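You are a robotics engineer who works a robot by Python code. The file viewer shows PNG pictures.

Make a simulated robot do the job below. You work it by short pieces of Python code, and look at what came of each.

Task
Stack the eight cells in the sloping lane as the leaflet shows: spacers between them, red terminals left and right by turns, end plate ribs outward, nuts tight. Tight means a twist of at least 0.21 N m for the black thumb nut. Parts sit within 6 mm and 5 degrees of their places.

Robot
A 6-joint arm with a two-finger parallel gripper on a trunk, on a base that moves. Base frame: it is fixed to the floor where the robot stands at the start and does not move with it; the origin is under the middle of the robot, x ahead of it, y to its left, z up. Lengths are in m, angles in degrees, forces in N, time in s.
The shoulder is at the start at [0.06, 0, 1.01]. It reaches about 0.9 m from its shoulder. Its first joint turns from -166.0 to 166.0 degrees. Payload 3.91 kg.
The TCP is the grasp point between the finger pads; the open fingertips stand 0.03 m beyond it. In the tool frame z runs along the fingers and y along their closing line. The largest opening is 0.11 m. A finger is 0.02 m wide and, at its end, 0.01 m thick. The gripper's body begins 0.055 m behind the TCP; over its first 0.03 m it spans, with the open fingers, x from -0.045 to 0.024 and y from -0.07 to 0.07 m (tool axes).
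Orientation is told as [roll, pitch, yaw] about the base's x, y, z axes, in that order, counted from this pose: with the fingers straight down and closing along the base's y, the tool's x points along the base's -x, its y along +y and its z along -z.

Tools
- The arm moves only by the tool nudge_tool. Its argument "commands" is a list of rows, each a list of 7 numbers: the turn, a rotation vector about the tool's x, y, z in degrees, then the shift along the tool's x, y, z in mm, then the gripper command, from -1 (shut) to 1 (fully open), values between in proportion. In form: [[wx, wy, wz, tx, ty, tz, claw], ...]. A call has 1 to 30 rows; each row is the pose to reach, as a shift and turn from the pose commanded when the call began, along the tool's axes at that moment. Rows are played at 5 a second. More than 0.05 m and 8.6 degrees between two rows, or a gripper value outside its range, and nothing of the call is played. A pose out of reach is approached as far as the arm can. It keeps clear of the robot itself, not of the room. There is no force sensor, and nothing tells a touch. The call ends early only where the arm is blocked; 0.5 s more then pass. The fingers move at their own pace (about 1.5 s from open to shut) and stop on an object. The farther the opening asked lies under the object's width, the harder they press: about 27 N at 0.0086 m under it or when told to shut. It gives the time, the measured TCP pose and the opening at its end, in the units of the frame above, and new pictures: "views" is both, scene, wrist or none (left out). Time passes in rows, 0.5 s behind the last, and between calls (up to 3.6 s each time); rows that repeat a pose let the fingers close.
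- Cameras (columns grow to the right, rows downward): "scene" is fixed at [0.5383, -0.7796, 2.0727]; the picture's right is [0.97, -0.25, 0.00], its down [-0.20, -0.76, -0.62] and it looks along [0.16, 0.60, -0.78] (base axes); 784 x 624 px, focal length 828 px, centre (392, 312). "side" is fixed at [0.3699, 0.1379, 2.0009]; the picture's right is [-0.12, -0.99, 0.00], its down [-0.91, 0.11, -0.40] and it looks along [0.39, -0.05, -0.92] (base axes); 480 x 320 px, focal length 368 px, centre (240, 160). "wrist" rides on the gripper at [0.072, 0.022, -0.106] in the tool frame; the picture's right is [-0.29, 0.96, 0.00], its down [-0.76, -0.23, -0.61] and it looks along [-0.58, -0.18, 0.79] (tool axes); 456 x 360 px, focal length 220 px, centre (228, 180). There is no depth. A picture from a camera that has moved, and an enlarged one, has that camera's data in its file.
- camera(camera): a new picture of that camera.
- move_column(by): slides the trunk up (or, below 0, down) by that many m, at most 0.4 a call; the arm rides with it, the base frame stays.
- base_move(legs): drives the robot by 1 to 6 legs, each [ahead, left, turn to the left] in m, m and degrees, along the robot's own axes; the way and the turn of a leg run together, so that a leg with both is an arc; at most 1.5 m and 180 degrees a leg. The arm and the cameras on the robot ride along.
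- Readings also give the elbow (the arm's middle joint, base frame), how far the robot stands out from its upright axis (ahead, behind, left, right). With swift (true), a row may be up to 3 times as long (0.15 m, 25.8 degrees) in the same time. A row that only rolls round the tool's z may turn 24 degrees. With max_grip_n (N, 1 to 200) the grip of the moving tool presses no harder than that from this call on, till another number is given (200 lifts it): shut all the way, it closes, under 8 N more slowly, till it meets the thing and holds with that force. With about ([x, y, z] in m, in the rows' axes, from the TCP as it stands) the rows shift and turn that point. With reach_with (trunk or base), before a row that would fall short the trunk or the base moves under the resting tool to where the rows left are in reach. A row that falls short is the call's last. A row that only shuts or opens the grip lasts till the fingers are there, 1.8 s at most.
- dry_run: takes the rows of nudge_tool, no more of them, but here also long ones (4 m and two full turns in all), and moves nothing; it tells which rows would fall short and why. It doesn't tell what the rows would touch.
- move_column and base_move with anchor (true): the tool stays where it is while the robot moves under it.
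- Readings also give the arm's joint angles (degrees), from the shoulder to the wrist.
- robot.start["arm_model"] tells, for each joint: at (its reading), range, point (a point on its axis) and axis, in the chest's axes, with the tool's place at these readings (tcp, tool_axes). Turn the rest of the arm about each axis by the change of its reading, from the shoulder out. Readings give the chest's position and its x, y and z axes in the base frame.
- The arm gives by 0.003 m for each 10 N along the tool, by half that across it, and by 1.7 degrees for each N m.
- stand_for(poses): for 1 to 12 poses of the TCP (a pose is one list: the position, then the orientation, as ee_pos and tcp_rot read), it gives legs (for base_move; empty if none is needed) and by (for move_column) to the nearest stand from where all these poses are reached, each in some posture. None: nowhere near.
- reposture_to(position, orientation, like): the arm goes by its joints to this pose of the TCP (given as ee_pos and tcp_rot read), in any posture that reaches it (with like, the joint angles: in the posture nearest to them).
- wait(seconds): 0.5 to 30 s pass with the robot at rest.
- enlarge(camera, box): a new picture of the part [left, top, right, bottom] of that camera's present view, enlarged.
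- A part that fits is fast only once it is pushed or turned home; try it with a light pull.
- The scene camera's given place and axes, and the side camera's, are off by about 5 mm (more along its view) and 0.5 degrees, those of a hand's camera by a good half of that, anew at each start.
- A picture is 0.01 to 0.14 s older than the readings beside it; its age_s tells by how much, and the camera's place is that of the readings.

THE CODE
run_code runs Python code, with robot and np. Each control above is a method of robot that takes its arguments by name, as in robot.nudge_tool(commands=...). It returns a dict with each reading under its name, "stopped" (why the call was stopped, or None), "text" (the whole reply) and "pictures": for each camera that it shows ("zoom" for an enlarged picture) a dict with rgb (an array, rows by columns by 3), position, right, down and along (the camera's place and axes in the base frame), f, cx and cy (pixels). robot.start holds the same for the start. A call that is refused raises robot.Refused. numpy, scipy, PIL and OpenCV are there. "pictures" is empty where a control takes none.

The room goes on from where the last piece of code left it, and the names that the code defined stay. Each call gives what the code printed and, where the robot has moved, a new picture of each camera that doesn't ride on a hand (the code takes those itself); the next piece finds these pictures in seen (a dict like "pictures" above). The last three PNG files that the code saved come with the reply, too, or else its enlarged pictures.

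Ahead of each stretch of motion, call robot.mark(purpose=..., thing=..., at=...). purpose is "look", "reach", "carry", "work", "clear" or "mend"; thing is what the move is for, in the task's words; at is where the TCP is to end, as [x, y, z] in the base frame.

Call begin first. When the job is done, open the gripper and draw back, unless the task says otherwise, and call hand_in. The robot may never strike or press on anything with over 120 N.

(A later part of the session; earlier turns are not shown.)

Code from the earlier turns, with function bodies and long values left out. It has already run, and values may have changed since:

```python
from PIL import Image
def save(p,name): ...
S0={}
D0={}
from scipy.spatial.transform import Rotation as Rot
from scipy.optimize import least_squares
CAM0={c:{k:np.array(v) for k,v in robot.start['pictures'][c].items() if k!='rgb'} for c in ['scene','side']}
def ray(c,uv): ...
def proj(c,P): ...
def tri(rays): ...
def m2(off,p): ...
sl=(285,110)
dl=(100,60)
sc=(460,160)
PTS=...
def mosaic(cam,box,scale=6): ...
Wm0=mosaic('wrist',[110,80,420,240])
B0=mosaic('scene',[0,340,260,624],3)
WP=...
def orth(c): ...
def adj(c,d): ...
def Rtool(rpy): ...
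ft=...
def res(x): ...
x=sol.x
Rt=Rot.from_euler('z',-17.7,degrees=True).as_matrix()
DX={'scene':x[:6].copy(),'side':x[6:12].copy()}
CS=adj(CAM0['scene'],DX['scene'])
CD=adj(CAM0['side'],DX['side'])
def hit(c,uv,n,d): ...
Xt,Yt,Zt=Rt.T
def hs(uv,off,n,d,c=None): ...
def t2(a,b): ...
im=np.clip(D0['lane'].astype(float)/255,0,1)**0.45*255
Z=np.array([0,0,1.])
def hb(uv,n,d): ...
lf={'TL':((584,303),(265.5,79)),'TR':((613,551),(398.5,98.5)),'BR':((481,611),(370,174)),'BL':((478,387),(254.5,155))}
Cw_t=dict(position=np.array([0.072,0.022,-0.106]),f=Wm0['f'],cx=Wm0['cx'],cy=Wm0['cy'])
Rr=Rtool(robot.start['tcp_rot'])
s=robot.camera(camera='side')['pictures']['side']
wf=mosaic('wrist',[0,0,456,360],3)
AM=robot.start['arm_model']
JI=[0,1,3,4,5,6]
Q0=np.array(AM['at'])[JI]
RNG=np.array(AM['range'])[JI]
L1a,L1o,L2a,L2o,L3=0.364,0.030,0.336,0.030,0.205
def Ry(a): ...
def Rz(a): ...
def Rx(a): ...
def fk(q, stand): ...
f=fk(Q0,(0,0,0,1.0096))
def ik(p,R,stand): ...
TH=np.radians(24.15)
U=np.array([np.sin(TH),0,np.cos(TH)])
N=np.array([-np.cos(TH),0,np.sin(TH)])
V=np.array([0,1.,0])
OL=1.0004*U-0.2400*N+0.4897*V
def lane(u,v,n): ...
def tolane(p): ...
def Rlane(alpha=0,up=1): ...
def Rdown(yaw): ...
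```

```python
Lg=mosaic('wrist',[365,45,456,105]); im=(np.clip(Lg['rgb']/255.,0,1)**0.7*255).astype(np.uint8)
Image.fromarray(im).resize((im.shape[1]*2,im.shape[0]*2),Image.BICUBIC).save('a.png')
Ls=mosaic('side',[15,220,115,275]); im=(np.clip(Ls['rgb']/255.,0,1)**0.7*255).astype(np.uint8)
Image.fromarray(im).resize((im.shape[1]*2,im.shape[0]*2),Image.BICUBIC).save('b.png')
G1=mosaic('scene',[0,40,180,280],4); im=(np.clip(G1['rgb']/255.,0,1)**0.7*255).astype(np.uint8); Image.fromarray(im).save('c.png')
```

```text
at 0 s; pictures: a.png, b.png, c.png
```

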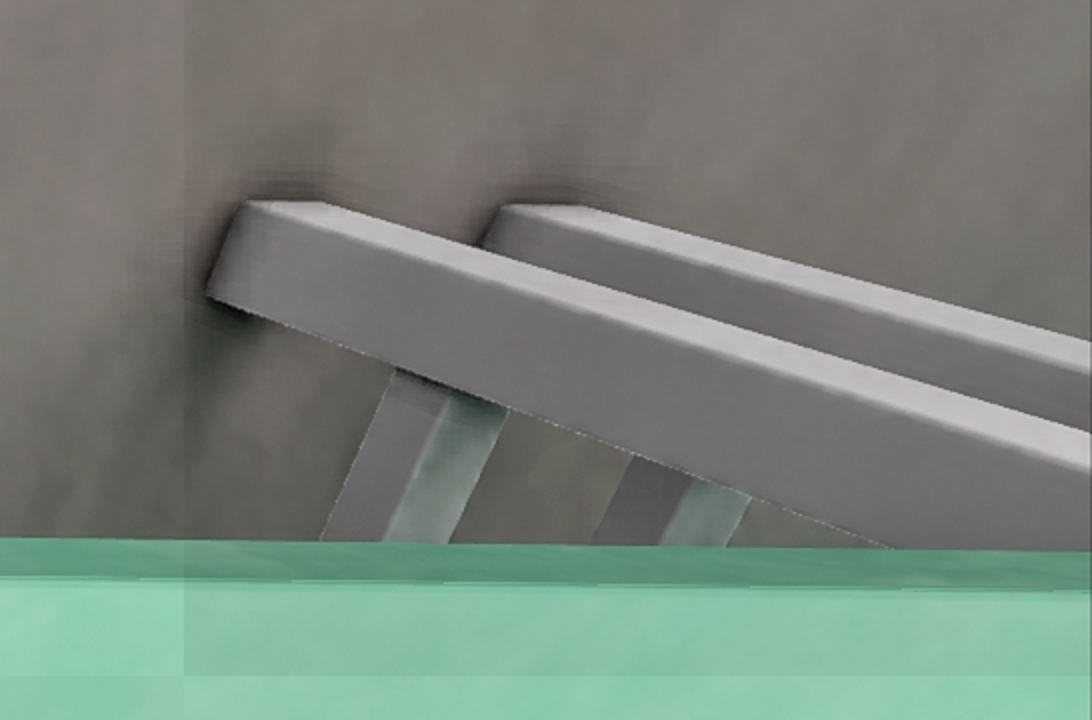

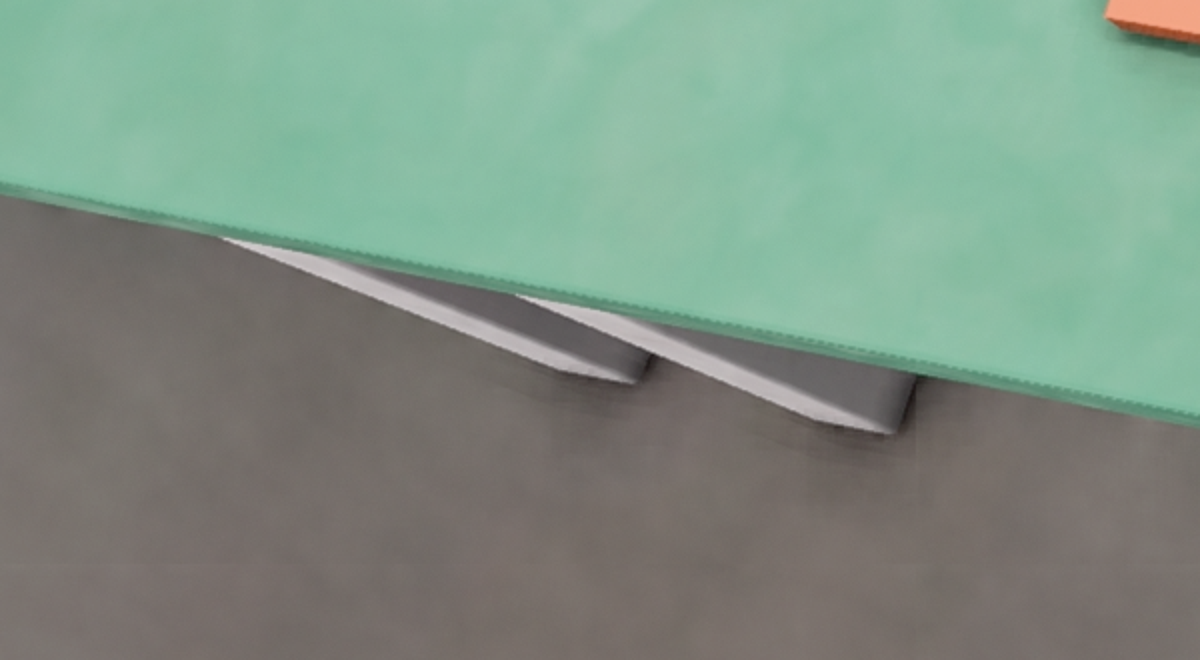

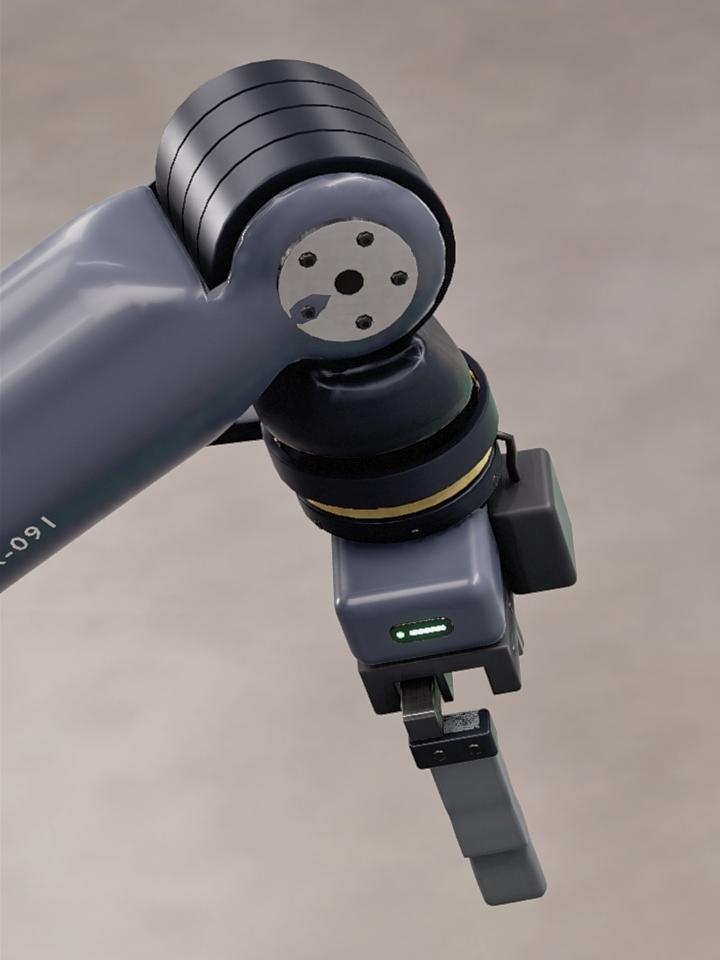

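```python
dW=x[12:18].copy()
for uv in [(247,200),(322,201),(207,293)]: print('leg wrist',Rt.T@hit(adj(Lg,dW),(uv[0]/2,uv[1]/2),Z,0.0))
for uv in [(895,433),(818,421)]: print('leg side',Rt.T@hit(adj(Ls,DX['side']),(uv[0]/2,uv[1]/2),Z,0.0))
# ---------- obstacles as oriented boxes (centre, R, half) in bench axes
RL=np.stack([U,V,N],1)
def lbox(u0,u1,v0,v1,n0,n1): return (lane((u0+u1)/2,(v0+v1)/2,(n0+n1)/2),RL,np.array([u1-u0,v1-v0,n1-n0])/2)
def wbox(x0,x1,y0,y1,z0,z1,yaw=0): return (np.array([x0+x1,y0+y1,z0+z1])/2,Rz(np.radians(yaw)),np.array([x1-x0,y1-y0,z1-z0])/2)
OBS={'table':wbox(.43,1.13,-.16,2.4,.73,.76),'wall':wbox(1.15,1.3,-1,2,0,2.5),
'back':lbox(-.012,.341,-.125,.125,-.019,-.012),'white':lbox(0,.321,-.06,.06,-.012,0),'foot':lbox(-.012,0,-.125,.125,-.012,.093),
'gL':lbox(0,.27,.0755,.089,-.012,.041),'gR':lbox(0,.27,-.089,-.0755,-.012,.041),
'rodL':lbox(0,.272,.097,.113,.042,.058),'rodR':lbox(0,.272,-.113,-.097,.042,.058),'studL':lbox(.272,.302,.101,.109,.046,.054),'studR':lbox(.272,.302,-.109,-.101,.046,.054),
'gusL':wbox(.76,.812,.597,.609,.77,1.095),'gusR':wbox(.76,.812,.371,.383,.77,1.095),
'leaflet':wbox(.87,1.1,-.13,.29,.76,1.03),'rack':wbox(.548,.697,-.033,.297,.76,.884),'cells':wbox(.877,1.085,.468,.79,.76,.869)}
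def sdist(P,b):
    q=np.abs((P-b[0])@b[1])-b[2]
    return np.linalg.norm(np.maximum(q,0),axis=-1)+np.minimum(q.max(-1),0)
def grid(xr,yr,zr,st=0.012):
    g=np.stack(np.meshgrid(*[np.linspace(a,b,max(2,int(np.ceil((b-a)/st))+1)) for a,b in (xr,yr,zr)],indexing='ij'),-1).reshape(-1,3)
    lo=np.array([xr[0],yr[0],zr[0]]);hi=np.array([xr[1],yr[1],zr[1]])
    return g[(np.isclose(g,lo)|np.isclose(g,hi)).any(1)]
GB=np.vstack([grid((-.025,.025),(-.07,.07),(-.085,-.055)),grid((-.027,.027),(-.052,.052),(-.125,-.085)),grid((-.047,-.025),(-.025,.025),(-.125,-.075)),grid((.05,.095),(-.003,.047),(-.14,-.092))])
def finger_pts(wd):
    h=wd/2; return np.vstack([grid((-.01,.01),(h,h+.0095),(0,.03),.01),grid((-.01,.01),(-h-.0095,-h),(0,.03),.01),grid((-.01,.01),(h,h+.015),(-.055,.002),.01),grid((-.01,.01),(-h-.015,-h),(-.055,.002),.01)])
def platform(st): return (np.array([st[0],st[1],st[3]-0.158])+Rz(np.radians(st[2]))@[-0.03,0,0],Rz(np.radians(st[2])),np.array([.205,.132,.04]))
def column(st): return (np.array([st[0],st[1],0.6])+Rz(np.radians(st[2]))@[-0.18,0,0],Rz(np.radians(st[2])),np.array([.075,.1,.6]))
def clearance(q,st,wd=0.04,held=None,obs=None):
    f=fk(q,st); obs=obs or OBS; out={}
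    t=np.linspace(0,1,30)[:,None]
    parts={'upper':(f['S']+t*(f['R1']@[0,0,0.30]),0.05),'elbow':(f['E']+(t-.5)*(f['R1']@[0,.06,0]),0.052),'fore':(f['W']-t*(f['R2']@[0,0,0.29]),0.042),
           'wrist':(f['W']+t*(f['R']@[0,0,0.06]),0.045),'body':(f['p']+GB@f['R'].T,0),'fing':(f['p']+finger_pts(wd)@f['R'].T,0)}
    if held is not None: parts['held']=(f['p']+held@f['R'].T,0)
    ob=dict(obs); 
    for k,(Pp,r) in parts.items():
        o=dict(obs)
        if k not in('upper',): o['platform']=platform(st); o['column']=column(st)
        out[k]=min((round(float(sdist(Pp,b).min()-r),3),nm) for nm,b in o.items())
    return out
CELL={}
c0=np.array([0.8913,0.7123]); ex=np.array([0.0581,0.0013]); ey=np.array([0.0041,-0.1698])
for j,s_ in enumerate('LR'):
    for i in range(4): CELL[s_+str(i+1)]=c0+i*ex+j*ey
print(CELL)
for st in [(0.36,0.76,0,1.145),(0.40,0.74,0,1.145)]:
    print('stand',st)
    L_=[('e1',[0.622,0.289,0.873],Rdown(0)),('s2',[0.622,0.119,0.897],Rdown(0)),('low+',lane(0.02,0,0.106),Rlane(8)),('low-',lane(0.02,0,0.106),Rlane(8,-1)),('mid+',lane(0.15,0,0.106),Rlane(8)),('top+',lane(0.28,0,0.106),Rlane(8)),('lowpre+',lane(0.03,0,0.16),Rlane(8)),('midpre+',lane(0.13,0,0.16),Rlane(8)),('toppre+',lane(0.30,0,0.16),Rlane(8))]
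    L_+=[(k,[v[0],v[1],0.873],Rdown(-90+1.35)) for k,v in CELL.items()]
    for nm,p,R in L_:
        s=ik(np.array(p),R,st)
        if not s: print('  ',nm,'out'); continue
        c=clearance(s[0],st); print('  ',nm,np.round(s[0]),{k:v for k,v in c.items() if v[0]<0.06 and k!='fing'})
```

```text
leg wrist [0.4709 1.0842 0.    ]
leg wrist [0.471  1.1189 0.    ]
leg wrist [0.5099 1.0828 0.    ]
leg side [0.4671 1.0853 0.    ]
leg side [0.4658 1.1207 0.    ]
{'L1': array([0.8913, 0.7123]), 'L2': array([0.9494, 0.7136]), 'L3': array([1.0075, 0.7149]), 'L4': array([1.0656, 0.7162]), 'R1': array([0.8954, 0.5425]), 'R2': array([0.9535, 0.5438]), 'R3': array([1.0116, 0.5451]), 'R4': array([1.0697, 0.5464])}
stand (0.36, 0.76, 0, 1.145)
   e1 [ 67.  62.  76.   0.  43. -67.] {'fore': (0.057, 'rodR'), 'wrist': (0.048, 'rodR'), 'body': (0.018, 'rodR')}
   s2 [ 73.  82.  23.   0.  74. -73.] {}
   low+ [101.  66. 116.  80.  57. -93.] {'body': (0.043, 'platform')}
   low- [101.  66. 116.  80.  57.  87.] {}
   mid+ [ 90.  42. 125.  81.  59. -74.] {'body': (0.046, 'platform')}
   top+ [ 79.  18. 122.  75.  59. -43.] {}
   lowpre+ [110.  60. 117.  68.  59. -87.] {'body': (0.043, 'platform')}
   midpre+ [102.  41. 124.  69.  62. -73.] {'body': (0.047, 'platform')}
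   toppre+ [ 88.  11. 121.  66.  68. -36.] {}
   L1 [ 6. 58. 84.  0. 37. 83.] {'body': (0.059, 'cells')}
   L2 [ 5. 63. 71.  0. 46. 84.] {'body': (0.059, 'cells')}
   L3 [ 4. 70. 55.  0. 55. 84.] {'body': (0.059, 'cells')}
   L4 [ 4. 79. 35.  0. 66. 85.] {'fore': (0.042, 'wall'), 'wrist': (0.039, 'wall'), 'body': (0.014, 'wall')}
   R1 [25. 63. 73.  0. 44. 64.] {'fore': (0.014, 'back'), 'wrist': (0.055, 'gusL'), 'body': (0.034, 'gusL')}
   R2 [22. 68. 59.  0. 52. 67.] {'fore': (0.035, 'back'), 'body': (0.059, 'cells')}
   R3 [20. 76. 42.  0. 62. 69.] {'fore': (0.034, 'back'), 'body': (0.059, 'cells')}
   R4 [18. 89. 14.  0. 77. 70.] {'upper': (0.028, 'studL'), 'elbow': (0.014, 'back'), 'fore': (-0.006, 'back'), 'wrist': (0.035, 'wall'), 'body': (0.01, 'wall')}
stand (0.4, 0.74, 0, 1.145)
   e1 [ 70.  59.  83.   0.  38. -70.] {'fore': (0.058, 'rodR'), 'wrist': (0.048, 'rodR'), 'body': (0.018, 'rodR')}
   s2 [ 75.  76.  38.   0.  67. -75.] {}
   low+ [111.  66. 118.  72.  56. -95.] {'body': (0.023, 'platform')}
   low- [111.  66. 118.  72.  56.  85.] {}
   mid+ [ 99.  41. 128.  74.  60. -77.] {'body': (0.027, 'platform')}
   top+ [ 87.  15. 127.  71.  64. -46.] {}
   lowpre+ [119.  60. 117.  59.  59. -87.] {'body': (0.023, 'platform')}
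   midpre+ [111.  41. 125.  61.  64. -75.] {'body': (0.03, 'platform')}
   toppre+ [ 97.   8. 124.  61.  74. -40.] {}
   L1 [ 4. 55. 93.  0. 32. 85.] {'body': (0.059, 'cells')}
   L2 [ 3. 60. 81.  0. 40. 86.] {'body': (0.059, 'cells')}
   L3 [ 3. 65. 67.  0. 48. 86.] {'body': (0.059, 'cells')}
   L4 [ 2. 73. 50.  0. 58. 86.] {'fore': (0.042, 'wall'), 'wrist': (0.039, 'wall'), 'body': (0.014, 'wall')}
   R1 [24. 58. 83.  0. 38. 64.] {'fore': (0.025, 'back'), 'wrist': (0.055, 'gusL'), 'body': (0.034, 'gusL')}
   R2 [22. 63. 71.  0. 46. 67.] {'fore': (0.052, 'gusL'), 'body': (0.059, 'cells')}
   R3 [19. 70. 56.  0. 54. 69.] {'body': (0.059, 'cells')}
   R4 [18. 78. 38.  0. 64. 71.] {'upper': (0.052, 'back'), 'fore': (0.038, 'wall'), 'wrist': (0.035, 'wall'), 'body': (0.01, 'wall')}
at 0 s; pictures: none, as the robot has not moved
```

```python
A_=mosaic('scene',[590,0,710,310],3); B_=mosaic('side',[165,0,215,95],6)
def darkline(img,rows,x0,x1,hw=14):
    g=img['rgb'].astype(float).mean(2); pts=[]
    for y in rows:
        xc=int(x0+(x1-x0)*(y-rows[0])/(rows[-1]-rows[0])); s=g[y-1:y+2,max(0,xc-hw):xc+hw].mean(0); i=np.argmin(s); pts.append((max(0,xc-hw)+i+.5,y+.5))
    pts=np.array(pts); c=np.polyfit(pts[:,1],pts[:,0],1); print(np.std(np.polyval(c,pts[:,1])-pts[:,0]))
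    return [(np.polyval(c,y),y) for y in (rows[0],rows[-1])]
la=darkline(A_,list(range(10,700,20)),(694-590)*3,(621-590)*3); lb=darkline(B_,list(range(10,400,15)),(181.3-165)*6,(192.5-165)*6,20)
cb=adj(B_,DX['side']); o,d1=ray(cb,lb[0]); _,d2=ray(cb,lb[1]); n=np.cross(d1,d2)
for uv in la: print(Rt.T@hit(adj(A_,DX['scene']),uv,n,n@o))
save(A_,'a.png');save(B_,'b.png')
```

```text
0.2897060093072503
0.2910454076648787
[1.14   0.5745 1.3903]
[1.1404 0.5759 0.9054]
at 0 s; pictures: a.png, b.png
```

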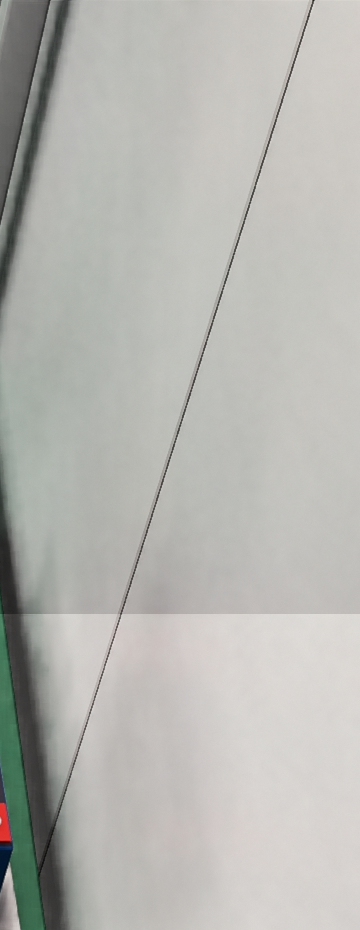

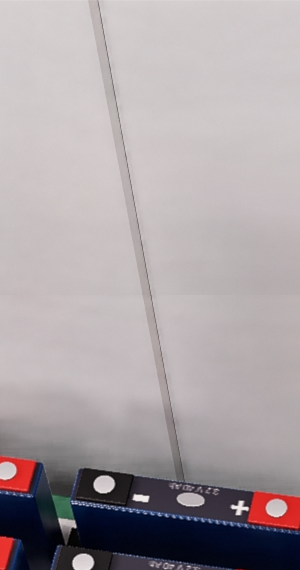

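```python
OBS['wall']=wbox(1.14,1.3,-1,2,0,2.5)
for uv in [(1212,532),(203,752),(1368,680),(100,908)]: print('rail',hit(dict(Cw_t,f=wf['f'],cx=wf['cx'],cy=wf['cy']),uv,np.array([1.,0,0]),0.024))
YAWT=-17.7
LOG=[]
class St: pass
ST=St()
def upd(r):
    ST.r=r; ST.p=Rt.T@np.array(r['ee_pos']); ST.R=Rt.T@Rtool(r['tcp_rot']); ST.w=r['width']
    ST.q=np.array(r['joint angles'])[JI]; b=r['robot x, y, heading']; c=Rt.T@np.array(r['chest position']); ax=np.array(r['chest axes'])
    hd=np.degrees(np.arctan2(ax[0][1],ax[0][0]))-YAWT
    ST.base=np.r_[(Rt.T@[b[0],b[1],0])[:2],b[2]-YAWT]; ST.stand=(c[0],c[1],hd,c[2]); LOG.append(r if not r.get('pictures') else {k:v for k,v in r.items() if k!='pictures'})
def show(tag=''):
    f=fk(ST.q,ST.stand)
    print(tag,'t',ST.r['time_s'],'stopped',ST.r['stopped'],'p',ST.p,'w',ST.w,'q',ST.q,'stand',np.round(ST.stand,4),'fk-p mm',np.round((f['p']-ST.p)*1000,1))
    if hasattr(ST,'cp'): print('   meas-cmd mm',np.round((ST.p-ST.cp)*1000,1),'rot deg',np.round(np.degrees(Rot.from_matrix(ST.R@ST.cR.T).as_rotvec()),2))
def mark(purpose,thing,p): robot.mark(purpose=purpose,thing=thing,at=[round(float(v),4) for v in Rt@np.array(p,float)])
def leg_to(X,Y,H=0.):
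    b=np.array([ST.stand[0],ST.stand[1],ST.stand[2]]); th=np.radians(H-b[2]); d=Rz(-np.radians(b[2]))[:2,:2]@(np.array([X,Y])-b[:2])
    k=1 if abs(th)<1e-6 else (th/2)/np.sin(th/2)
    v=Rz(-th/2)[:2,:2]@d*k
    return [float(v[0]),float(v[1]),float(np.degrees(th))]
upd(robot.start); show()
mark('reach','end plate',[0.622,0.289,0.873])
r=robot.move_column(by=0.135); upd(r); show()
lg=leg_to(0.36,0.76); print(lg)
r=robot.base_move(legs=[lg]); upd(r); show(); print(r['text'])
```

```text
rail [ 0.024   0.0574 -0.0581]
rail [ 0.024  -0.0516 -0.0593]
rail [ 0.024   0.0574 -0.0753]
rail [ 0.024  -0.0514 -0.0769]
 t 0.0 stopped None p [0.3353 0.2139 1.2563] w 0.1099 q [-17.2   6.9  63.1   0.  110.   17.1] stand [ 0.0001 -0.0004 17.7     1.0096] fk-p mm [ 0.8 -1.5 -0. ]
 t 2.1 stopped None p [0.3374 0.2123 1.3906] w 0.1099 q [-17.1   7.   62.7   0.  110.4  17.1] stand [ 0.0003  0.001  17.7     1.1428] fk-p mm [-1.   0.9  0.6]
[0.47406706835003704, 0.6973545390768252, -17.7]
 t 6.4 stopped None p [0.7464 0.8537 1.3914] w 0.1099 q [-17.1   7.   62.6   0.  110.5  17.1] stand [ 0.3615  0.7571 -0.2331  1.1421] fk-p mm [ 0.2  1.6 -0.4]
time_s: 6.4
ee_pos: [0.9706, 0.5864, 1.3914]
tcp_rot: [-0.2, 0.1, -17.8]
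width: 0.1099
joint angles: [-17.1, 7.0, 0.0, 62.6, 0.0, 110.5, 17.1]
elbow: [0.6442, 0.5913, 1.5069]
trunk travel left (down, up): [-0.583, 0.007]
robot x, y, heading: [0.5696, 0.61, -17.8]
stands out: [0.434, 0.296, 0.296, 0.296]
chest position: [0.5746, 0.6113, 1.1421]
chest axes: [[0.9514, -0.3079, -0.0009], [0.3079, 0.9514, -0.0013], [0.0013, 0.001, 1.0]]
at 6 s; pictures: scene, side
```

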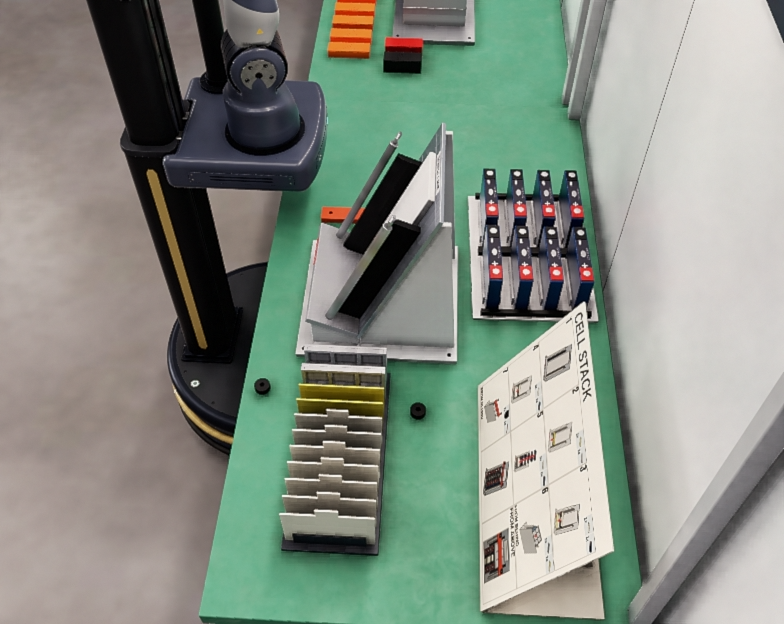

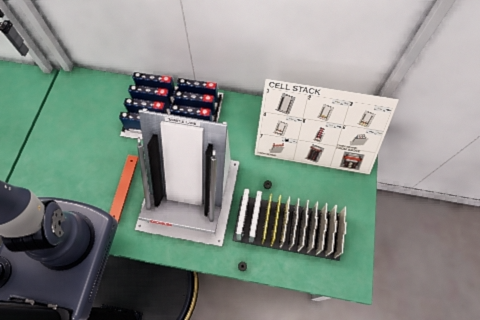

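```python
def bench(c):
    o=dict(c)
    for k in ('position','right','down','along'): o[k]=Rt.T@np.array(c[k])
    return o
def gam(im,g=0.7): return (np.clip(im/255.,0,1)**g*255).astype(np.uint8)
W1=mosaic('wrist',[0,0,456,250],4); W1['st']=(ST.p.copy(),ST.R.copy()); save(W1,'a.png')
Pl=mosaic('scene',[80,0,340,220],4); Image.fromarray(gam(Pl['rgb'])).save('b.png')
Pd=mosaic('side',[0,170,140,320],5); Image.fromarray(gam(Pd['rgb'])).save('c.png')
```

```text
at 6 s; pictures: a.png, b.png, c.png
```

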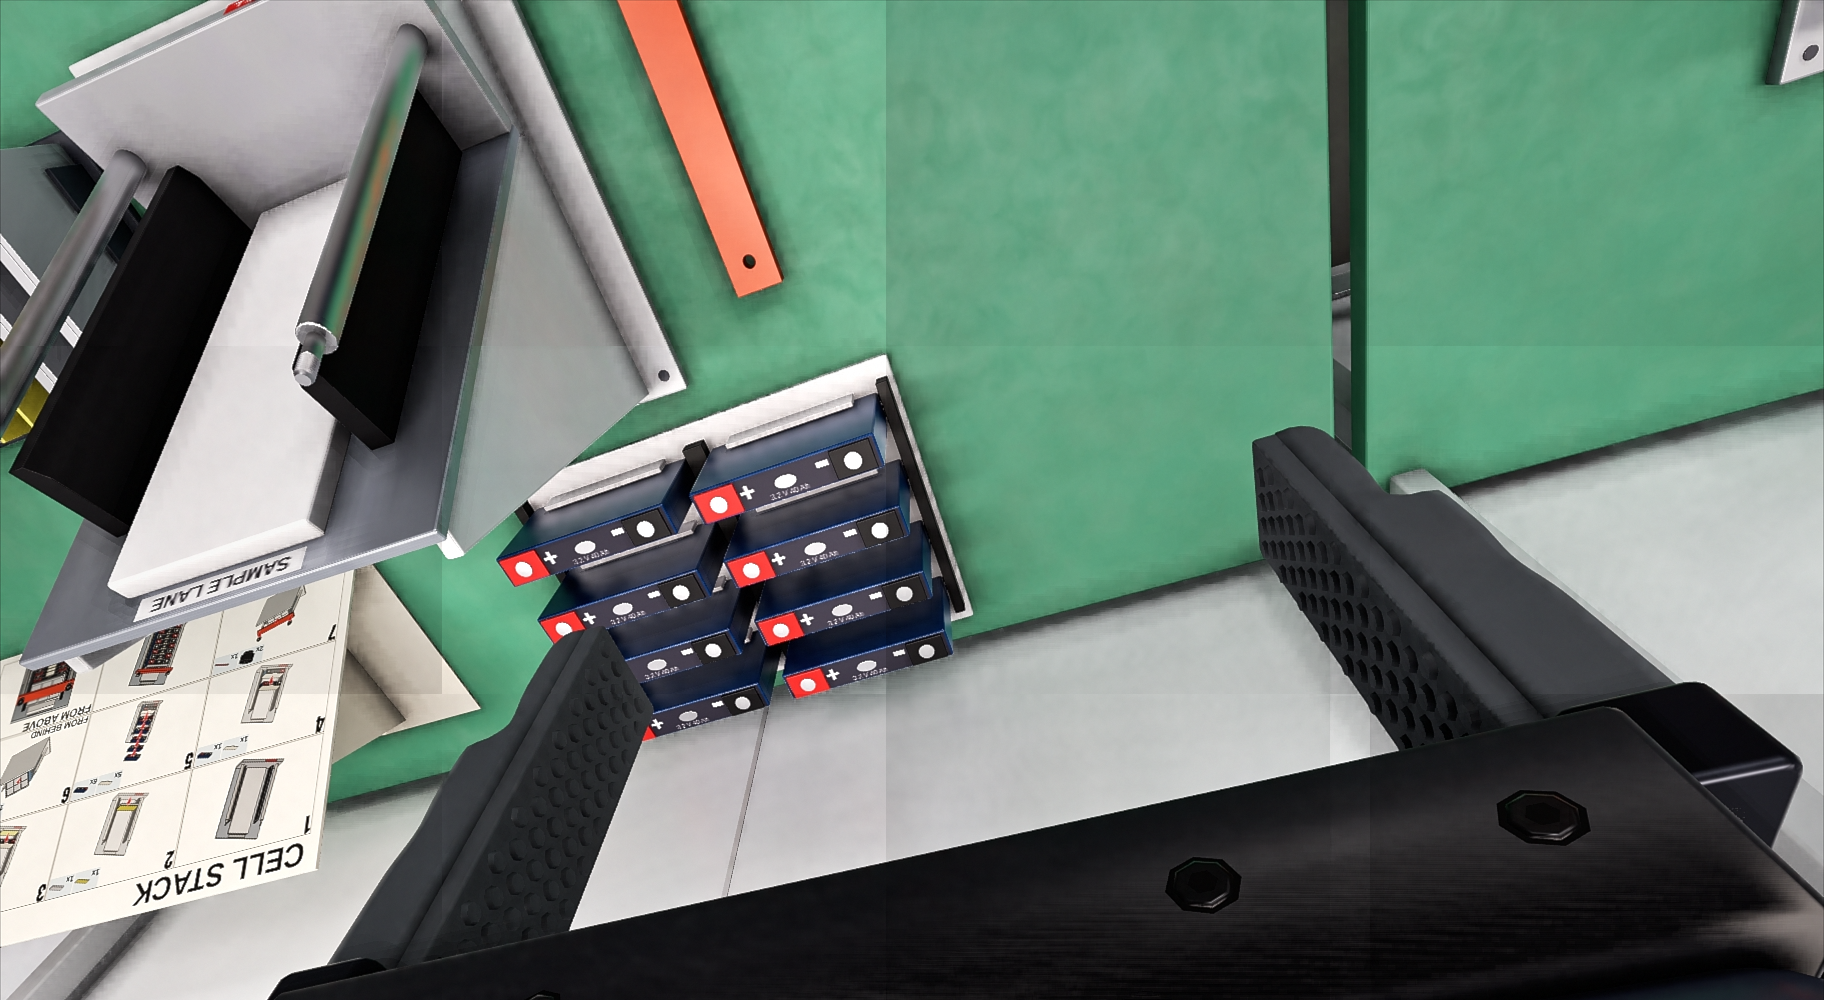

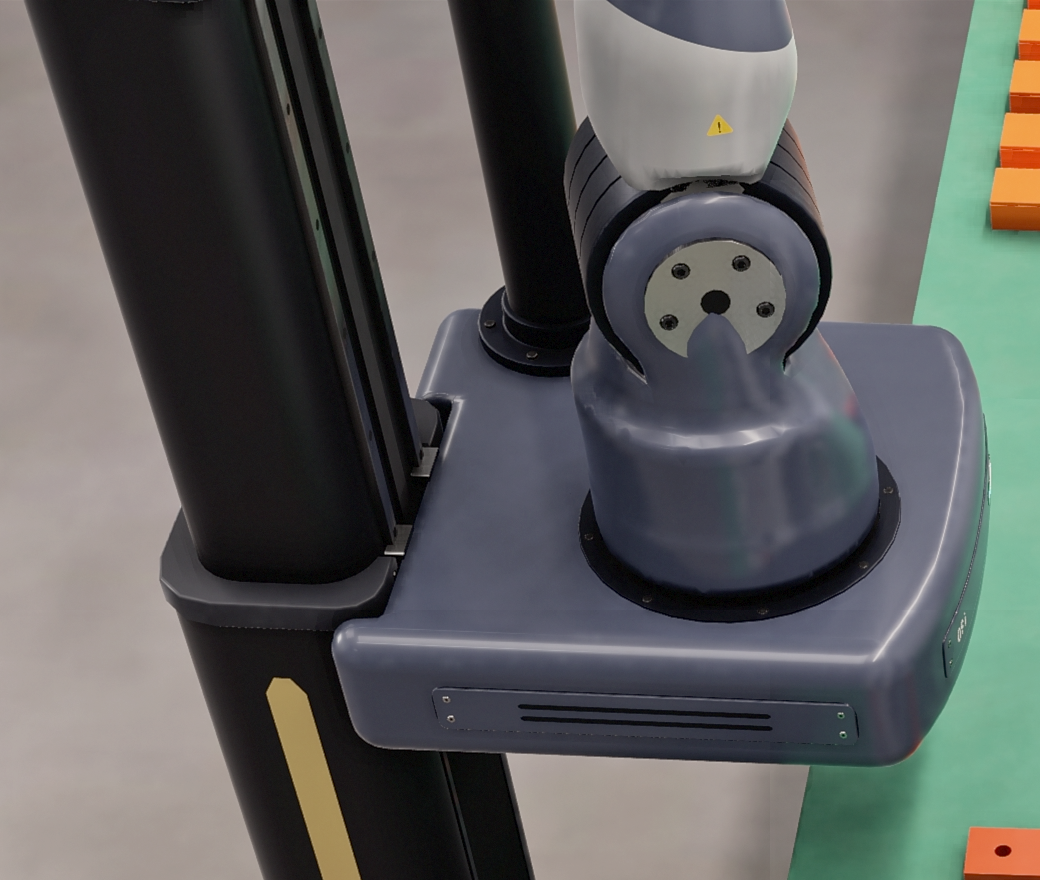

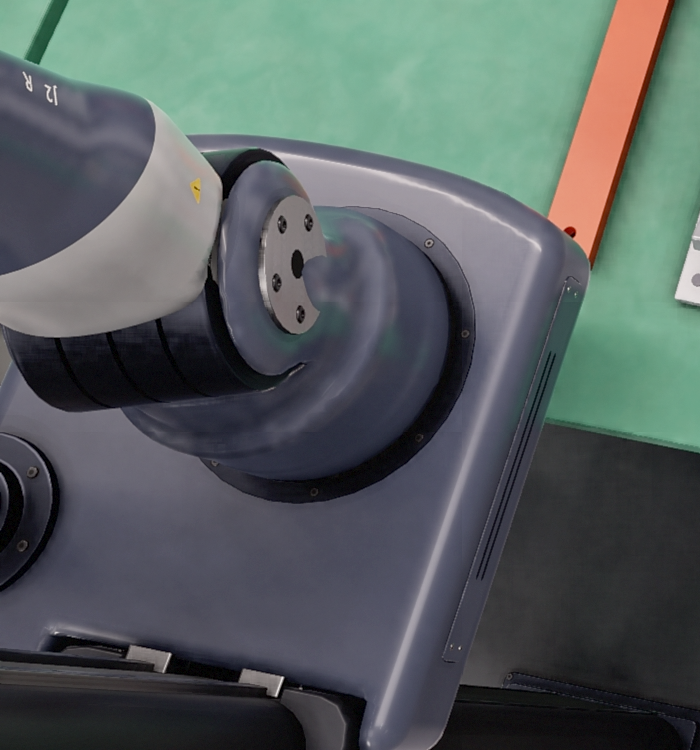

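```python
# observation store: views hold nominal cameras in bench axes
VIEWS={'scene':bench(CAM0['scene']),'side':bench(CAM0['side'])}
OB=[]  # (view,name,uv,sigma px)
for k,(a,b) in PTS.items():
    s_=0.25 if (k[0]=='c' or k[:3] in('nut','bol') or k in('barhole','Ltip','Rtip')) else 0.45
    OB.append(('scene',k,np.array(a),s_)); OB.append(('side',k,np.array(b),s_))
for k,uv in {'cL1+':(193,292),'cR1-':(201,423),'cR1+':(216,666)}.items(): OB.append(('scene',k,np.array(m2(sc,uv)),.25))
OB.append(('side','barhole2',np.array(m2(dl,(188,604))),.25))
def addview(name,img,pts,sig=1.5):
    v=bench({k:img[k] for k in img if k!='rgb'}); VIEWS[name]=v
    global OB
    OB=[o for o in OB if o[0]!=name]
    for k,uv in pts.items(): OB.append((name,k,np.array(uv[:2])+.5,uv[2] if len(uv)>2 else sig))
Wm0['st']=(Rt.T@np.array(robot.start['ee_pos']),Rt.T@Rtool(robot.start['tcp_rot']))
addview('w0',Wm0,WP,1.8)
addview('w1',W1,{'Ltip':(304,379),'Lsh':(316,337,3),'footR':(37,103,3),'backL':(436,533,3),'backR':(21,660,3),'whiteL':(308,519,3),'whiteR':(108,584,3),'barhole2':(749,261),
 'cL1-':(853,460),'cL1+':(718,505),'cL2-':(880,530),'cL2+':(751,570),'cL3-':(904,594),'cL3+':(781,630),'cL4-':(927,652),'cL4+':(807,684),'cR1-':(645,528),'cR1+':(523,568),'cR2-':(681,593),'cR3-':(712,650),'cR4-':(742,703),'cR2+':(563,629)},1.2)
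def mount_nom():
    ps=[];Rs=[]
    for k,v in VIEWS.items():
        if 'st' in v: p,R=v['st']; ps.append(R.T@(v['position']-p)); Rs.append(R.T@orth(v))
    return np.mean(ps,0),Rot.from_matrix(Rs).mean().as_matrix(),np.array(ps)
MP,MR,ps=mount_nom(); print(ps)
def toolpose_of(v):
    R=orth(v)@MR.T; return v['position']-R@MP,R
def wcam(v,he,dn=np.zeros(6),pose=None):
    p,R=pose if pose is not None else toolpose_of(v)
    R=Rot.from_rotvec(dn[3:]).as_matrix()@R; p=p+dn[:3]
    Rc=R@Rot.from_rotvec(he[3:]).as_matrix()@MR
    o=dict(v); o['position']=p+R@(MP+he[:3]); o['right'],o['down'],o['along']=Rc.T; return o
TOOLOB=[]  # (camera intrinsics, point fn(params), uv, sigma)
for s in ft:
    for p,uv in ft[s]: TOOLOB.append((dict(f=Wm0['f'],cx=Wm0['cx'],cy=Wm0['cy']),np.array(p),np.array(uv)+.5,6.))
GROUPS=[['e1a','e1b','e2a','e2b','y1a','y1b','y2a','y2b','s7a','s7b','s1b'],[f'c{a}{i}{s}' for a in 'LR' for i in '1234' for s in '+-'],['nutA','nutB'],['boltFR','boltBR'],['Ltip','Rtip'],['Lsh','Rsh'],['backL','backR'],['footL','footR'],['barhole','barhole2']]
FIXOB=[] # tool points seen by fixed cameras: (cam,tool pose view,point,uv,sigma)
PT={}
def BA(verbose=True):
    global HE,CSb,CDb,DN,PT,FP
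    wn=[k for k in VIEWS if k not in('scene','side')]
    cnt={}
    for o in OB: cnt[o[1]]=cnt.get(o[1],0)+1
    nm=[k for k in cnt if cnt[k]>1]; ix={k:i for i,k in enumerate(nm)}
    P0=np.array([PT[k] if k in PT else tri([ray(VIEWS[o[0]],o[2]) for o in OB if o[1]==k])[0] for k in nm])
    byv={v:[o for o in OB if o[0]==v and o[1] in ix] for v in VIEWS}
    byv={v:(np.array([ix[o[1]] for o in l],int),np.array([o[2] for o in l]).reshape(-1,2),np.array([o[3] for o in l])[:,None],[o[1] for o in l]) for v,l in byv.items()}
    nw=len(wn); o0=21+6*nw
    def parts(x):
        cams={'scene':adj(VIEWS['scene'],x[:6]),'side':adj(VIEWS['side'],x[6:12])}
        for i,k in enumerate(wn): cams[k]=wcam(VIEWS[k],x[12:18],x[21+6*i:27+6*i])
        return cams,x[o0:].reshape(-1,3)
    def res(x):
        cams,P=parts(x); r=[]
        for v,(ii,uv,sg,_) in byv.items():
            if len(ii): r.append(((proj(cams[v],P[ii])-uv)/sg).ravel())
        for c,p,uv,sg in TOOLOB:
            pp=p+np.array([np.sign(p[0])*x[18],np.sign(p[1])*x[19],x[20]])
            r.append((proj(wcam(c,x[12:18],pose=(np.zeros(3),np.eye(3))),pp)-uv)/sg)
        for cam,vw,p,uv,sg in FIXOB:
            i=wn.index(vw); dn=x[21+6*i:27+6*i]; tp,tR=toolpose_of(VIEWS[vw]); r.append((proj(cams[cam],tp+dn[:3]+Rot.from_rotvec(dn[3:]).as_matrix()@tR@p)-uv)/sg)
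        for a in (0,6): r+= [x[a:a+3]/0.005,x[a+3:a+6]/np.radians(.35)]
        r+=[x[12:15]/0.0025,x[15:18]/np.radians(.25),x[18:21]/0.001]
        for i in range(nw): r+=[x[21+6*i:24+6*i]/0.0009,x[24+6*i:27+6*i]/np.radians(.1)]
        for g in GROUPS:
            z=np.array([P[ix[k],2] for k in g if k in ix]); r.append((z-z.mean())/0.0004)
        return np.concatenate(r)
    sol=least_squares(res,np.r_[np.zeros(o0),P0.ravel()],loss='soft_l1',x_scale=1e-3,max_nfev=40)
    x=sol.x; cams,P=parts(x); HE=x[12:18]; FP=x[18:21]; CSb,CDb=cams['scene'],cams['side']; DN={k:x[21+6*i:27+6*i] for i,k in enumerate(wn)}; PT={k:P[ix[k]] for k in nm}
    if verbose:
        sc_=[1000]*3+[57.3]*3
        print('scene',np.round(x[:6]*sc_,2),'\nside',np.round(x[6:12]*sc_,2),'\nhand-eye',np.round(HE*sc_,2),'finger',np.round(FP*1000,2))
        for k in wn: print(k,np.round(DN[k]*sc_,2))
        for v,(ii,uv,sg,ns) in byv.items():
            if not len(ii): continue
            e=(proj(cams[v],P[ii])-uv)/sg; print(v,'rms',np.round(np.sqrt((e**2).mean()),2),[(n_,np.round(a,1)) for n_,a in zip(ns,e) if np.abs(a).max()>2.5])
    return cams
cams=BA()
for k in ['Ltip','Rtip','Lsh','Rsh','footL','footR','whiteL','whiteR','e1a','e1b','y1a','y1b','s7a','s7b','nutA','nutB','barhole','barhole2','cL1-','cL1+','cL4-','cL4+','cR1-','cR1+','cR4-','cR4+']: print(k,PT[k],np.round(tolane(PT[k])*1000,1))
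def fixcam(img):
    b=CSb if img['cam']=='scene' else CDb
    o=dict(b); o.update(f=img['f'],cx=img['cx'],cy=img['cy'],rgb=img['rgb']); return o
for a,b in [((841,716),(567,289)),((843,735),(576,292)),((446,699),(451,646)),((715,302),(297,264)),((864,566),(465,333))]:
    p,e=tri([ray(fixcam(Pl),a),ray(fixcam(Pd),b)]); print('platform',p,p-np.array([ST.stand[0],ST.stand[1],ST.stand[3]]),e[0])
```

```text
[[ 0.0717  0.0217 -0.1065]
 [ 0.0725  0.0234 -0.1078]]
scene [ 0.7   2.61 -3.68  0.08 -0.07  0.09] 
side [-1.85 -1.6   2.36 -0.11 -0.1  -0.09] 
hand-eye [ 0.   -2.57  2.01 -0.1   0.03  0.16] finger [-0.09  1.43 -0.3 ]
w0 [-0.01 -0.18  0.39 -0.01 -0.05 -0.09]
w1 [ 0.04  0.16 -0.35  0.05  0.05  0.05]
scene rms 0.22 []
side rms 0.37 []
w0 rms 0.32 []
w1 rms 0.3 []
Ltip [0.7048 0.5929 1.1098] [300.6 103.2  50.9]
Rtip [0.7044 0.3828 1.1098] [ 300.5 -106.9   51.3]
Lsh [0.6936 0.5927 1.0844] [272.9 103.   50.8]
Rsh [0.6936 0.3827 1.0844] [ 272.8 -107.    50.8]
footL [0.5444 0.6116 0.8534] [  1.  121.9  92.4]
footR [0.5441 0.3635 0.8533] [   0.9 -126.2   92.6]
whiteL [0.7594 0.547  1.1062] [319.7  57.3  -0.3]
whiteR [0.759  0.4274 1.1061] [319.4 -62.3  -0.1]
e1a [0.5485 0.2941 0.8661] [  14.3 -195.6   93.8]
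e1b [0.6962 0.2945 0.8661] [  74.7 -195.2  -40.9]
y1a [0.5484 0.208  0.866 ] [  14.2 -281.7   93.9]
y1b [0.6963 0.2079 0.8661] [  74.7 -281.8  -41. ]
s7a [ 0.5484 -0.0319  0.866 ] [  14.2 -521.6   93.9]
s7b [ 0.6959 -0.032   0.8661] [  74.6 -521.7  -40.7]
nutA [0.466  0.26   0.7812] [ -96.9 -229.7  134.4]
nutB [0.7572 0.2224 0.7812] [  22.3 -267.3 -131.3]
barhole [0.5479 0.7194 0.7765] [-67.7 229.7  57.7]
barhole2 [0.7577 0.7225 0.7765] [  18.2  232.8 -133.7]
cL1- [0.8897 0.7623 0.8712] [ 158.5  272.6 -215.4]
cL1+ [0.892  0.6539 0.8712] [ 159.5  164.2 -217.5]
cL4- [1.0638 0.7662 0.8711] [ 229.7  276.5 -374.3]
cL4+ [1.066  0.6582 0.8712] [ 230.7  168.5 -376.3]
cR1- [0.8932 0.5921 0.8711] [ 159.9  102.4 -218.7]
cR1+ [0.8956 0.4842 0.8712] [ 161.    -5.5 -220.8]
cR4- [1.0675 0.5962 0.8712] [ 231.3  106.5 -377.7]
cR4+ [1.0698 0.488  0.8711] [ 232.2   -1.7 -379.8]
platform [0.4837 0.647  0.9391] [ 0.1221 -0.11   -0.203 ] 0.0005947227056784592
platform [0.4843 0.645  0.9285] [ 0.1228 -0.112  -0.2136] 0.001025133576798936
platform [0.2855 0.6463 0.9411] [-0.0761 -0.1108 -0.201 ] 0.0006951160147931527
platform [0.4382 0.6978 1.1451] [ 0.0766 -0.0592  0.003 ] 0.0003203633894574692
platform [0.4681 0.6959 0.9765] [ 0.1066 -0.0612 -0.1656] 0.02689330407981872
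at 6 s; pictures: none, as the robot has not moved
```

```python
def platform(st): return (np.array([st[0],st[1],st[3]-0.2025])+Rz(np.radians(st[2]))@[0.0275,0.029,0],Rz(np.radians(st[2])),np.array([.1475,.141,.0375]))
def column(st): return (np.array([st[0],st[1],0.9])+Rz(np.radians(st[2]))@[-0.16,0,0],Rz(np.radians(st[2])),np.array([.07,.085,.9]))
GB=np.vstack([grid((-.025,.025),(-.056,.056),(-.085,-.055)),grid((-.027,.027),(-.056,.056),(-.125,-.085)),grid((-.047,-.025),(-.025,.025),(-.125,-.075)),grid((.05,.095),(-.003,.047),(-.14,-.092))])
def setlane():
    global OL
    OL=OL+V*(tolane(PT['Ltip'])[1]+tolane(PT['Rtip'])[1]+tolane(PT['Lsh'])[1]+tolane(PT['Rsh'])[1])/4
    OL=OL+N*((tolane(PT['Ltip'])[2]+tolane(PT['Rtip'])[2]+tolane(PT['Lsh'])[2]+tolane(PT['Rsh'])[2])/4-0.051)
    OL=OL+U*((tolane(PT['Lsh'])[0]+tolane(PT['Rsh'])[0])/2-0.272)
    OBS.update({'back':lbox(-.012,.341,-.125,.125,-.019,-.012),'white':lbox(0,.321,-.06,.06,-.012,0),'foot':lbox(-.012,0,-.125,.125,-.012,.093),
'gL':lbox(0,.27,.0755,.089,-.012,.041),'gR':lbox(0,.27,-.089,-.0755,-.012,.041),
'rodL':lbox(0,.272,.097,.113,.043,.059),'rodR':lbox(0,.272,-.113,-.097,.043,.059),'studL':lbox(.272,.301,.101,.109,.047,.055),'studR':lbox(.272,.301,-.109,-.101,.047,.055)})
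setlane(); print(OL)
from scipy.ndimage import map_coordinates
def profile(cam,rgb,P):
    uv=proj(cam,P); return np.stack([map_coordinates(rgb[...,c].astype(float),[uv[...,1]-.5,uv[...,0]-.5],order=1,mode='nearest') for c in range(3)],-1)
def rectify(cam,rgb,o,a,b,ar,br,res=0.0002):
    # picture of the plane o + s*a + t*b ; columns s, rows t
    s=np.arange(ar[0],ar[1],res)+res/2; t=np.arange(br[0],br[1],res)+res/2
    P=np.array(o)+s[None,:,None]*np.array(a)+t[:,None,None]*np.array(b)
    return profile(cam,rgb,P).astype(np.uint8),s,t
Rk=mosaic('scene',[245,335,435,565]); Rkd=mosaic('side',[225,170,360,280])
ims=[]
for cam,rgb in [(fixcam(Rk),Rk['rgb']),(fixcam(Rkd),Rkd['rgb']),(cams['w0'],Wm0['rgb'])]:
    im,s,t=rectify(cam,rgb,[0,0,0.8661],[0,1,0],[1,0,0],(-0.04,0.31),(0.54,0.60),0.0002); ims.append(im)
    g=im[(t>0.565)&(t<0.59)].astype(float).mean((0,2)); d=np.gradient(g)
    from scipy.signal import find_peaks
    up=find_peaks(d,height=6,distance=6)[0]; dn=find_peaks(-d,height=6,distance=6)[0]
    print('up',np.round(s[up]*1000,1)); print('dn',np.round(s[dn]*1000,1))
Image.fromarray(np.vstack(ims)).save('a.png')
```

```text
[0.6287 0.4878 0.8154]
up [-33.5  -3.5  26.7  56.5  86.7 116.5 146.5 176.7 206.7 209.9 235.7 239.5 248.3 277.5 281.5 290.3]
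dn [-30.5  -0.5  29.5  59.5  89.5 119.5 149.7 179.5 209.5 217.9 247.9 249.1 252.9 289.9 291.1 294.7 299.7]
up [-33.3  -3.5  26.5  50.3  56.5  77.9  86.5  99.3 105.5 116.5 127.5 133.1 146.5 155.9 160.9 176.5 184.1 188.5 206.5 212.5 216.1 239.3 248.5 275.3 279.9 281.7
 290.5 296.3 302.7]
dn [-30.5 -11.3  -0.5  17.1  29.5  45.3  59.7  73.7  89.5 101.9 119.7 130.3 149.5 155.1 158.5 179.5 186.9 209.5 211.7 215.1 247.9 253.1 256.1 289.7 294.9 301.5]
up [-33.7  -3.7  26.3  56.3  86.3 116.3 146.3 176.3 203.3 206.3 210.3 234.9 236.5 239.3 248.3 275.3 280.3 281.5 290.5]
dn [-30.7  24.9  29.3  51.3  59.3  77.7  89.3 104.3 107.3 119.3 130.7 133.7 149.3 156.9 160.1 179.3 181.3 183.3 209.5 213.5 237.7 247.7 252.9 289.7 294.9]
at 6 s; pictures: a.png
```

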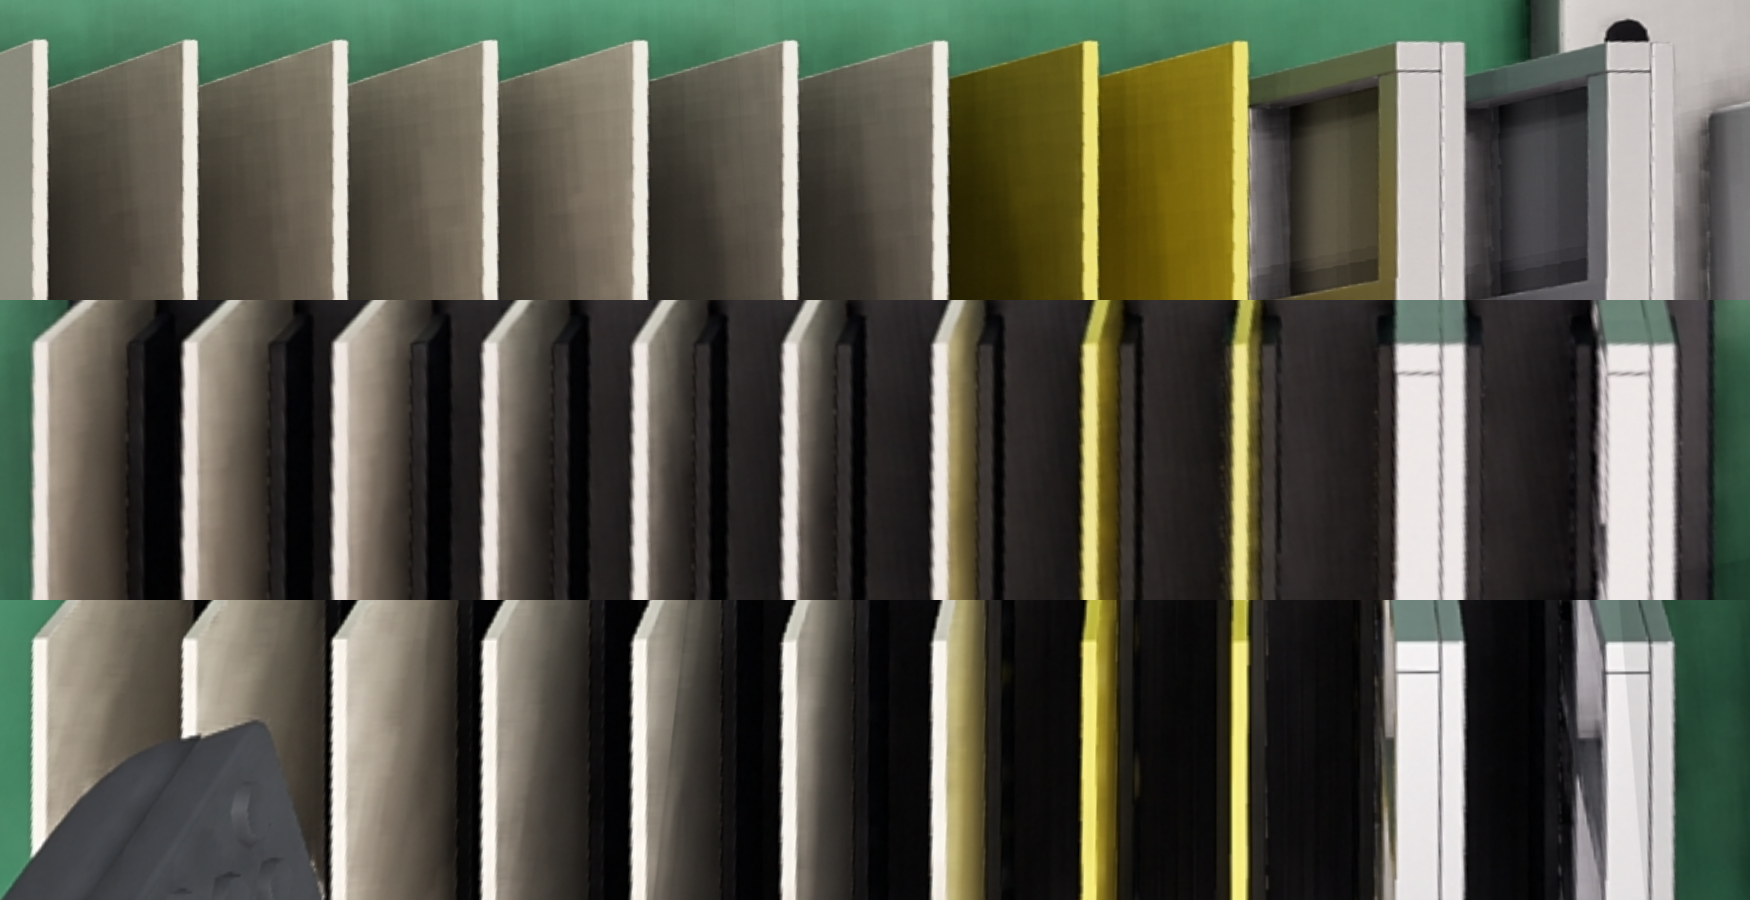

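```python
def slerp(A,B,t): return A@Rot.from_rotvec(t*Rot.from_matrix(A.T@B).as_rotvec()).as_matrix()
def ang(A,B): return np.degrees(Rot.from_matrix(A.T@B).magnitude())
VM,WM=0.047,8.2
def wp(p,R,w=None,b=0.5,v=VM): return dict(p=np.array(p,float),R=R,w=w,b=b,v=v)
def lerp(a,b,t): return (a[0]+(b[0]-a[0])*t,slerp(a[1],b[1],t),a[2]+(b[2]-a[2])*t)
def plan(wps,start=None,acc=0.55,wm=WM):
    # b: blend size round a waypoint, in rows at full speed; v: speed limit (m a row) on the way to it
    s0=start or (ST.cp,ST.cR,ST.cw); K=[s0]; w=s0[2]
    for a in wps:
        w=w if a['w'] is None else a['w']; K.append((a['p'],a['R'],w))
    ln=lambda a,b:max(np.linalg.norm(a[0]-b[0])/VM,ang(a[1],b[1])/wm,1e-6)
    Ls=[ln(K[i],K[i+1]) for i in range(len(wps))]
    pts=[K[0]];vl=[wps[0]['v']];cur=0.
    for i in range(len(wps)):
        last=i==len(wps)-1
        t1=1 if last else 1-min(0.5 if i else 0.95,wps[i]['b']/Ls[i],1-cur)
        n=max(2,int(Ls[i]*(t1-cur)*12))
        for t in np.linspace(cur,t1,n+1)[1:]: pts.append(lerp(K[i],K[i+1],t)); vl.append(wps[i]['v'])
        if not last:
            cur=min(0.5 if i+2<len(wps) else 0.95,wps[i]['b']/Ls[i+1]); A=lerp(K[i],K[i+1],t1);C=lerp(K[i+1],K[i+2],cur)
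            for t in np.linspace(0,1,max(6,int(24*wps[i]['b'])))[1:]:
                pts.append(lerp(lerp(A,K[i+1],t),lerp(K[i+1],C,t),t)); vl.append(wps[i]['v']*(1-t)+wps[i+1]['v']*t)
    dp=np.array([np.linalg.norm(b[0]-a[0]) for a,b in zip(pts,pts[1:])]); da=np.array([ang(a[1],b[1]) for a,b in zip(pts,pts[1:])])
    ds=np.maximum(np.maximum(dp/VM,da/wm),1e-7); vl=np.array(vl)
    vv=np.minimum(1,vl/VM); vv[0]=0.12;vv[-1]=min(vv[-1],0.08)
    for i in range(len(ds)): vv[i+1]=min(vv[i+1],np.sqrt(vv[i]**2+2*acc*ds[i]))
    for i in range(len(ds))[::-1]: vv[i]=min(vv[i],np.sqrt(vv[i+1]**2+2*acc*ds[i]))
    T=np.r_[0,np.cumsum(2*ds/(vv[1:]+vv[:-1]))]; n=int(np.ceil(T[-1]-1e-6)); out=[]
    for t in np.linspace(0,T[-1],n+1)[1:]:
        i=min(np.searchsorted(T,t,side='right')-1,len(ds)-1); out.append(lerp(pts[i],pts[i+1],min(1,(t-T[i])/(T[i+1]-T[i]))))
    return out
def simulate(path,held=None,stand=None,q=None,skip=(),obs=None,verbose=True):
    st=stand or ST.stand; q=np.array(ST.q if q is None else q); Q=[];worst={};mx=np.zeros(6)
    ob={k:v for k,v in (obs or OBS).items() if k not in skip}
    for i,(p,R,w) in enumerate(path):
        s=ik(p,R,st)
        if not s: print('row',i,'out of reach'); return None
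        s=[a+360*np.round((q-a)/360) for a in s]; a=min(s,key=lambda a:np.abs(a-q).sum()); mx=np.maximum(mx,np.abs(a-q)); q=a; Q.append(a)
        for k,v in clearance(a,st,w,held,ob).items():
            if k not in worst or v[0]<worst[k][0]: worst[k]=(v[0],v[1],i)
    Q=np.array(Q)
    if verbose:
        print(len(path),'rows; q min',np.round(Q.min(0)),'max',np.round(Q.max(0)),'step',np.round(mx),'end',np.round(Q[-1]))
        if (Q<RNG[:,0]+2).any() or (Q>RNG[:,1]-2).any(): print('  JOINT LIMIT')
        print('  clear',{k:v for k,v in worst.items() if v[0]<0.05})
    return Q
def rows_of(path):
    return [[*np.round(np.degrees(Rot.from_matrix(ST.cR.T@R).as_rotvec()),4).tolist(),*np.round(ST.cR.T@(p-ST.cp)*1000,3).tolist(),float(np.clip(w/0.055-1,-1,1))] for p,R,w in path]
def run(path,**kw):
    while path:
        part,path=path[:30],path[30:]
        r=robot.nudge_tool(commands=rows_of(part),**kw); upd(r); ST.cp,ST.cR,ST.cw=part[-1][0].copy(),part[-1][1].copy(),part[-1][2]
        if r['stopped'] or 'short' in r['text']:
            print('!!',r['text']); show(); raise RuntimeError('stopped')
    show(); return r
def hold(w,n=1): return [(ST.cp.copy(),ST.cR.copy(),w)]*n
def wristpic(box=(0,0,456,250),scale=4):
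    m=mosaic('wrist',box,scale); m['st']=(ST.p.copy(),ST.R.copy()); return m
ST.cp=ST.p.copy(); ST.cR=ST.R.copy(); ST.cw=0.11
v=VIEWS['w1']; p_,R_=toolpose_of(v); ST.cp=(ST.p+p_+fk(ST.q,ST.stand)['p'])/3; ST.cR=slerp(ST.R,R_,.5)
RACK={'e1':0.2881,'e2':0.2462,'y1':0.208,'y2':0.178,**{f's{i+1}':0.148-0.03*i for i in range(7)}}; XR=0.6223; ZR=0.866
path=plan([wp([0.61,0.29,1.17],Rdown(0),0.03,b=3.5),wp([XR,RACK['e1'],0.925],Rdown(0),0.03)])
simulate(path)
print(robot.dry_run(commands=rows_of(path))['text'])
run(path)
W2=wristpic(); save(W2,'a.png')
```

```text
20 rows; q min [-15.  -2.  65.  -0.  48. -67.] max [ 67.  55.  87.   0. 110.  15.] step [8. 5. 5. 0. 6. 8.] end [ 67.  55.  77.   0.  48. -67.]
  clear {'elbow': (0.048, 'column', 4), 'body': (0.031, 'rodR', 18), 'fing': (0.011, 'rack', 19)}
every row is in reach
 t 11.6 stopped None p [0.621  0.2886 0.924 ] w 0.0304 q [ 66.5  54.4  78.    0.3  47.5 -66.7] stand [ 0.3603  0.7523 -0.2204  1.143 ] fk-p mm [ 0.4 -1.7  1.6]
   meas-cmd mm [-1.3  0.5 -1. ] rot deg [ 0.1 -0.2 -0.2]
at 12 s; pictures: scene, side, a.png
```

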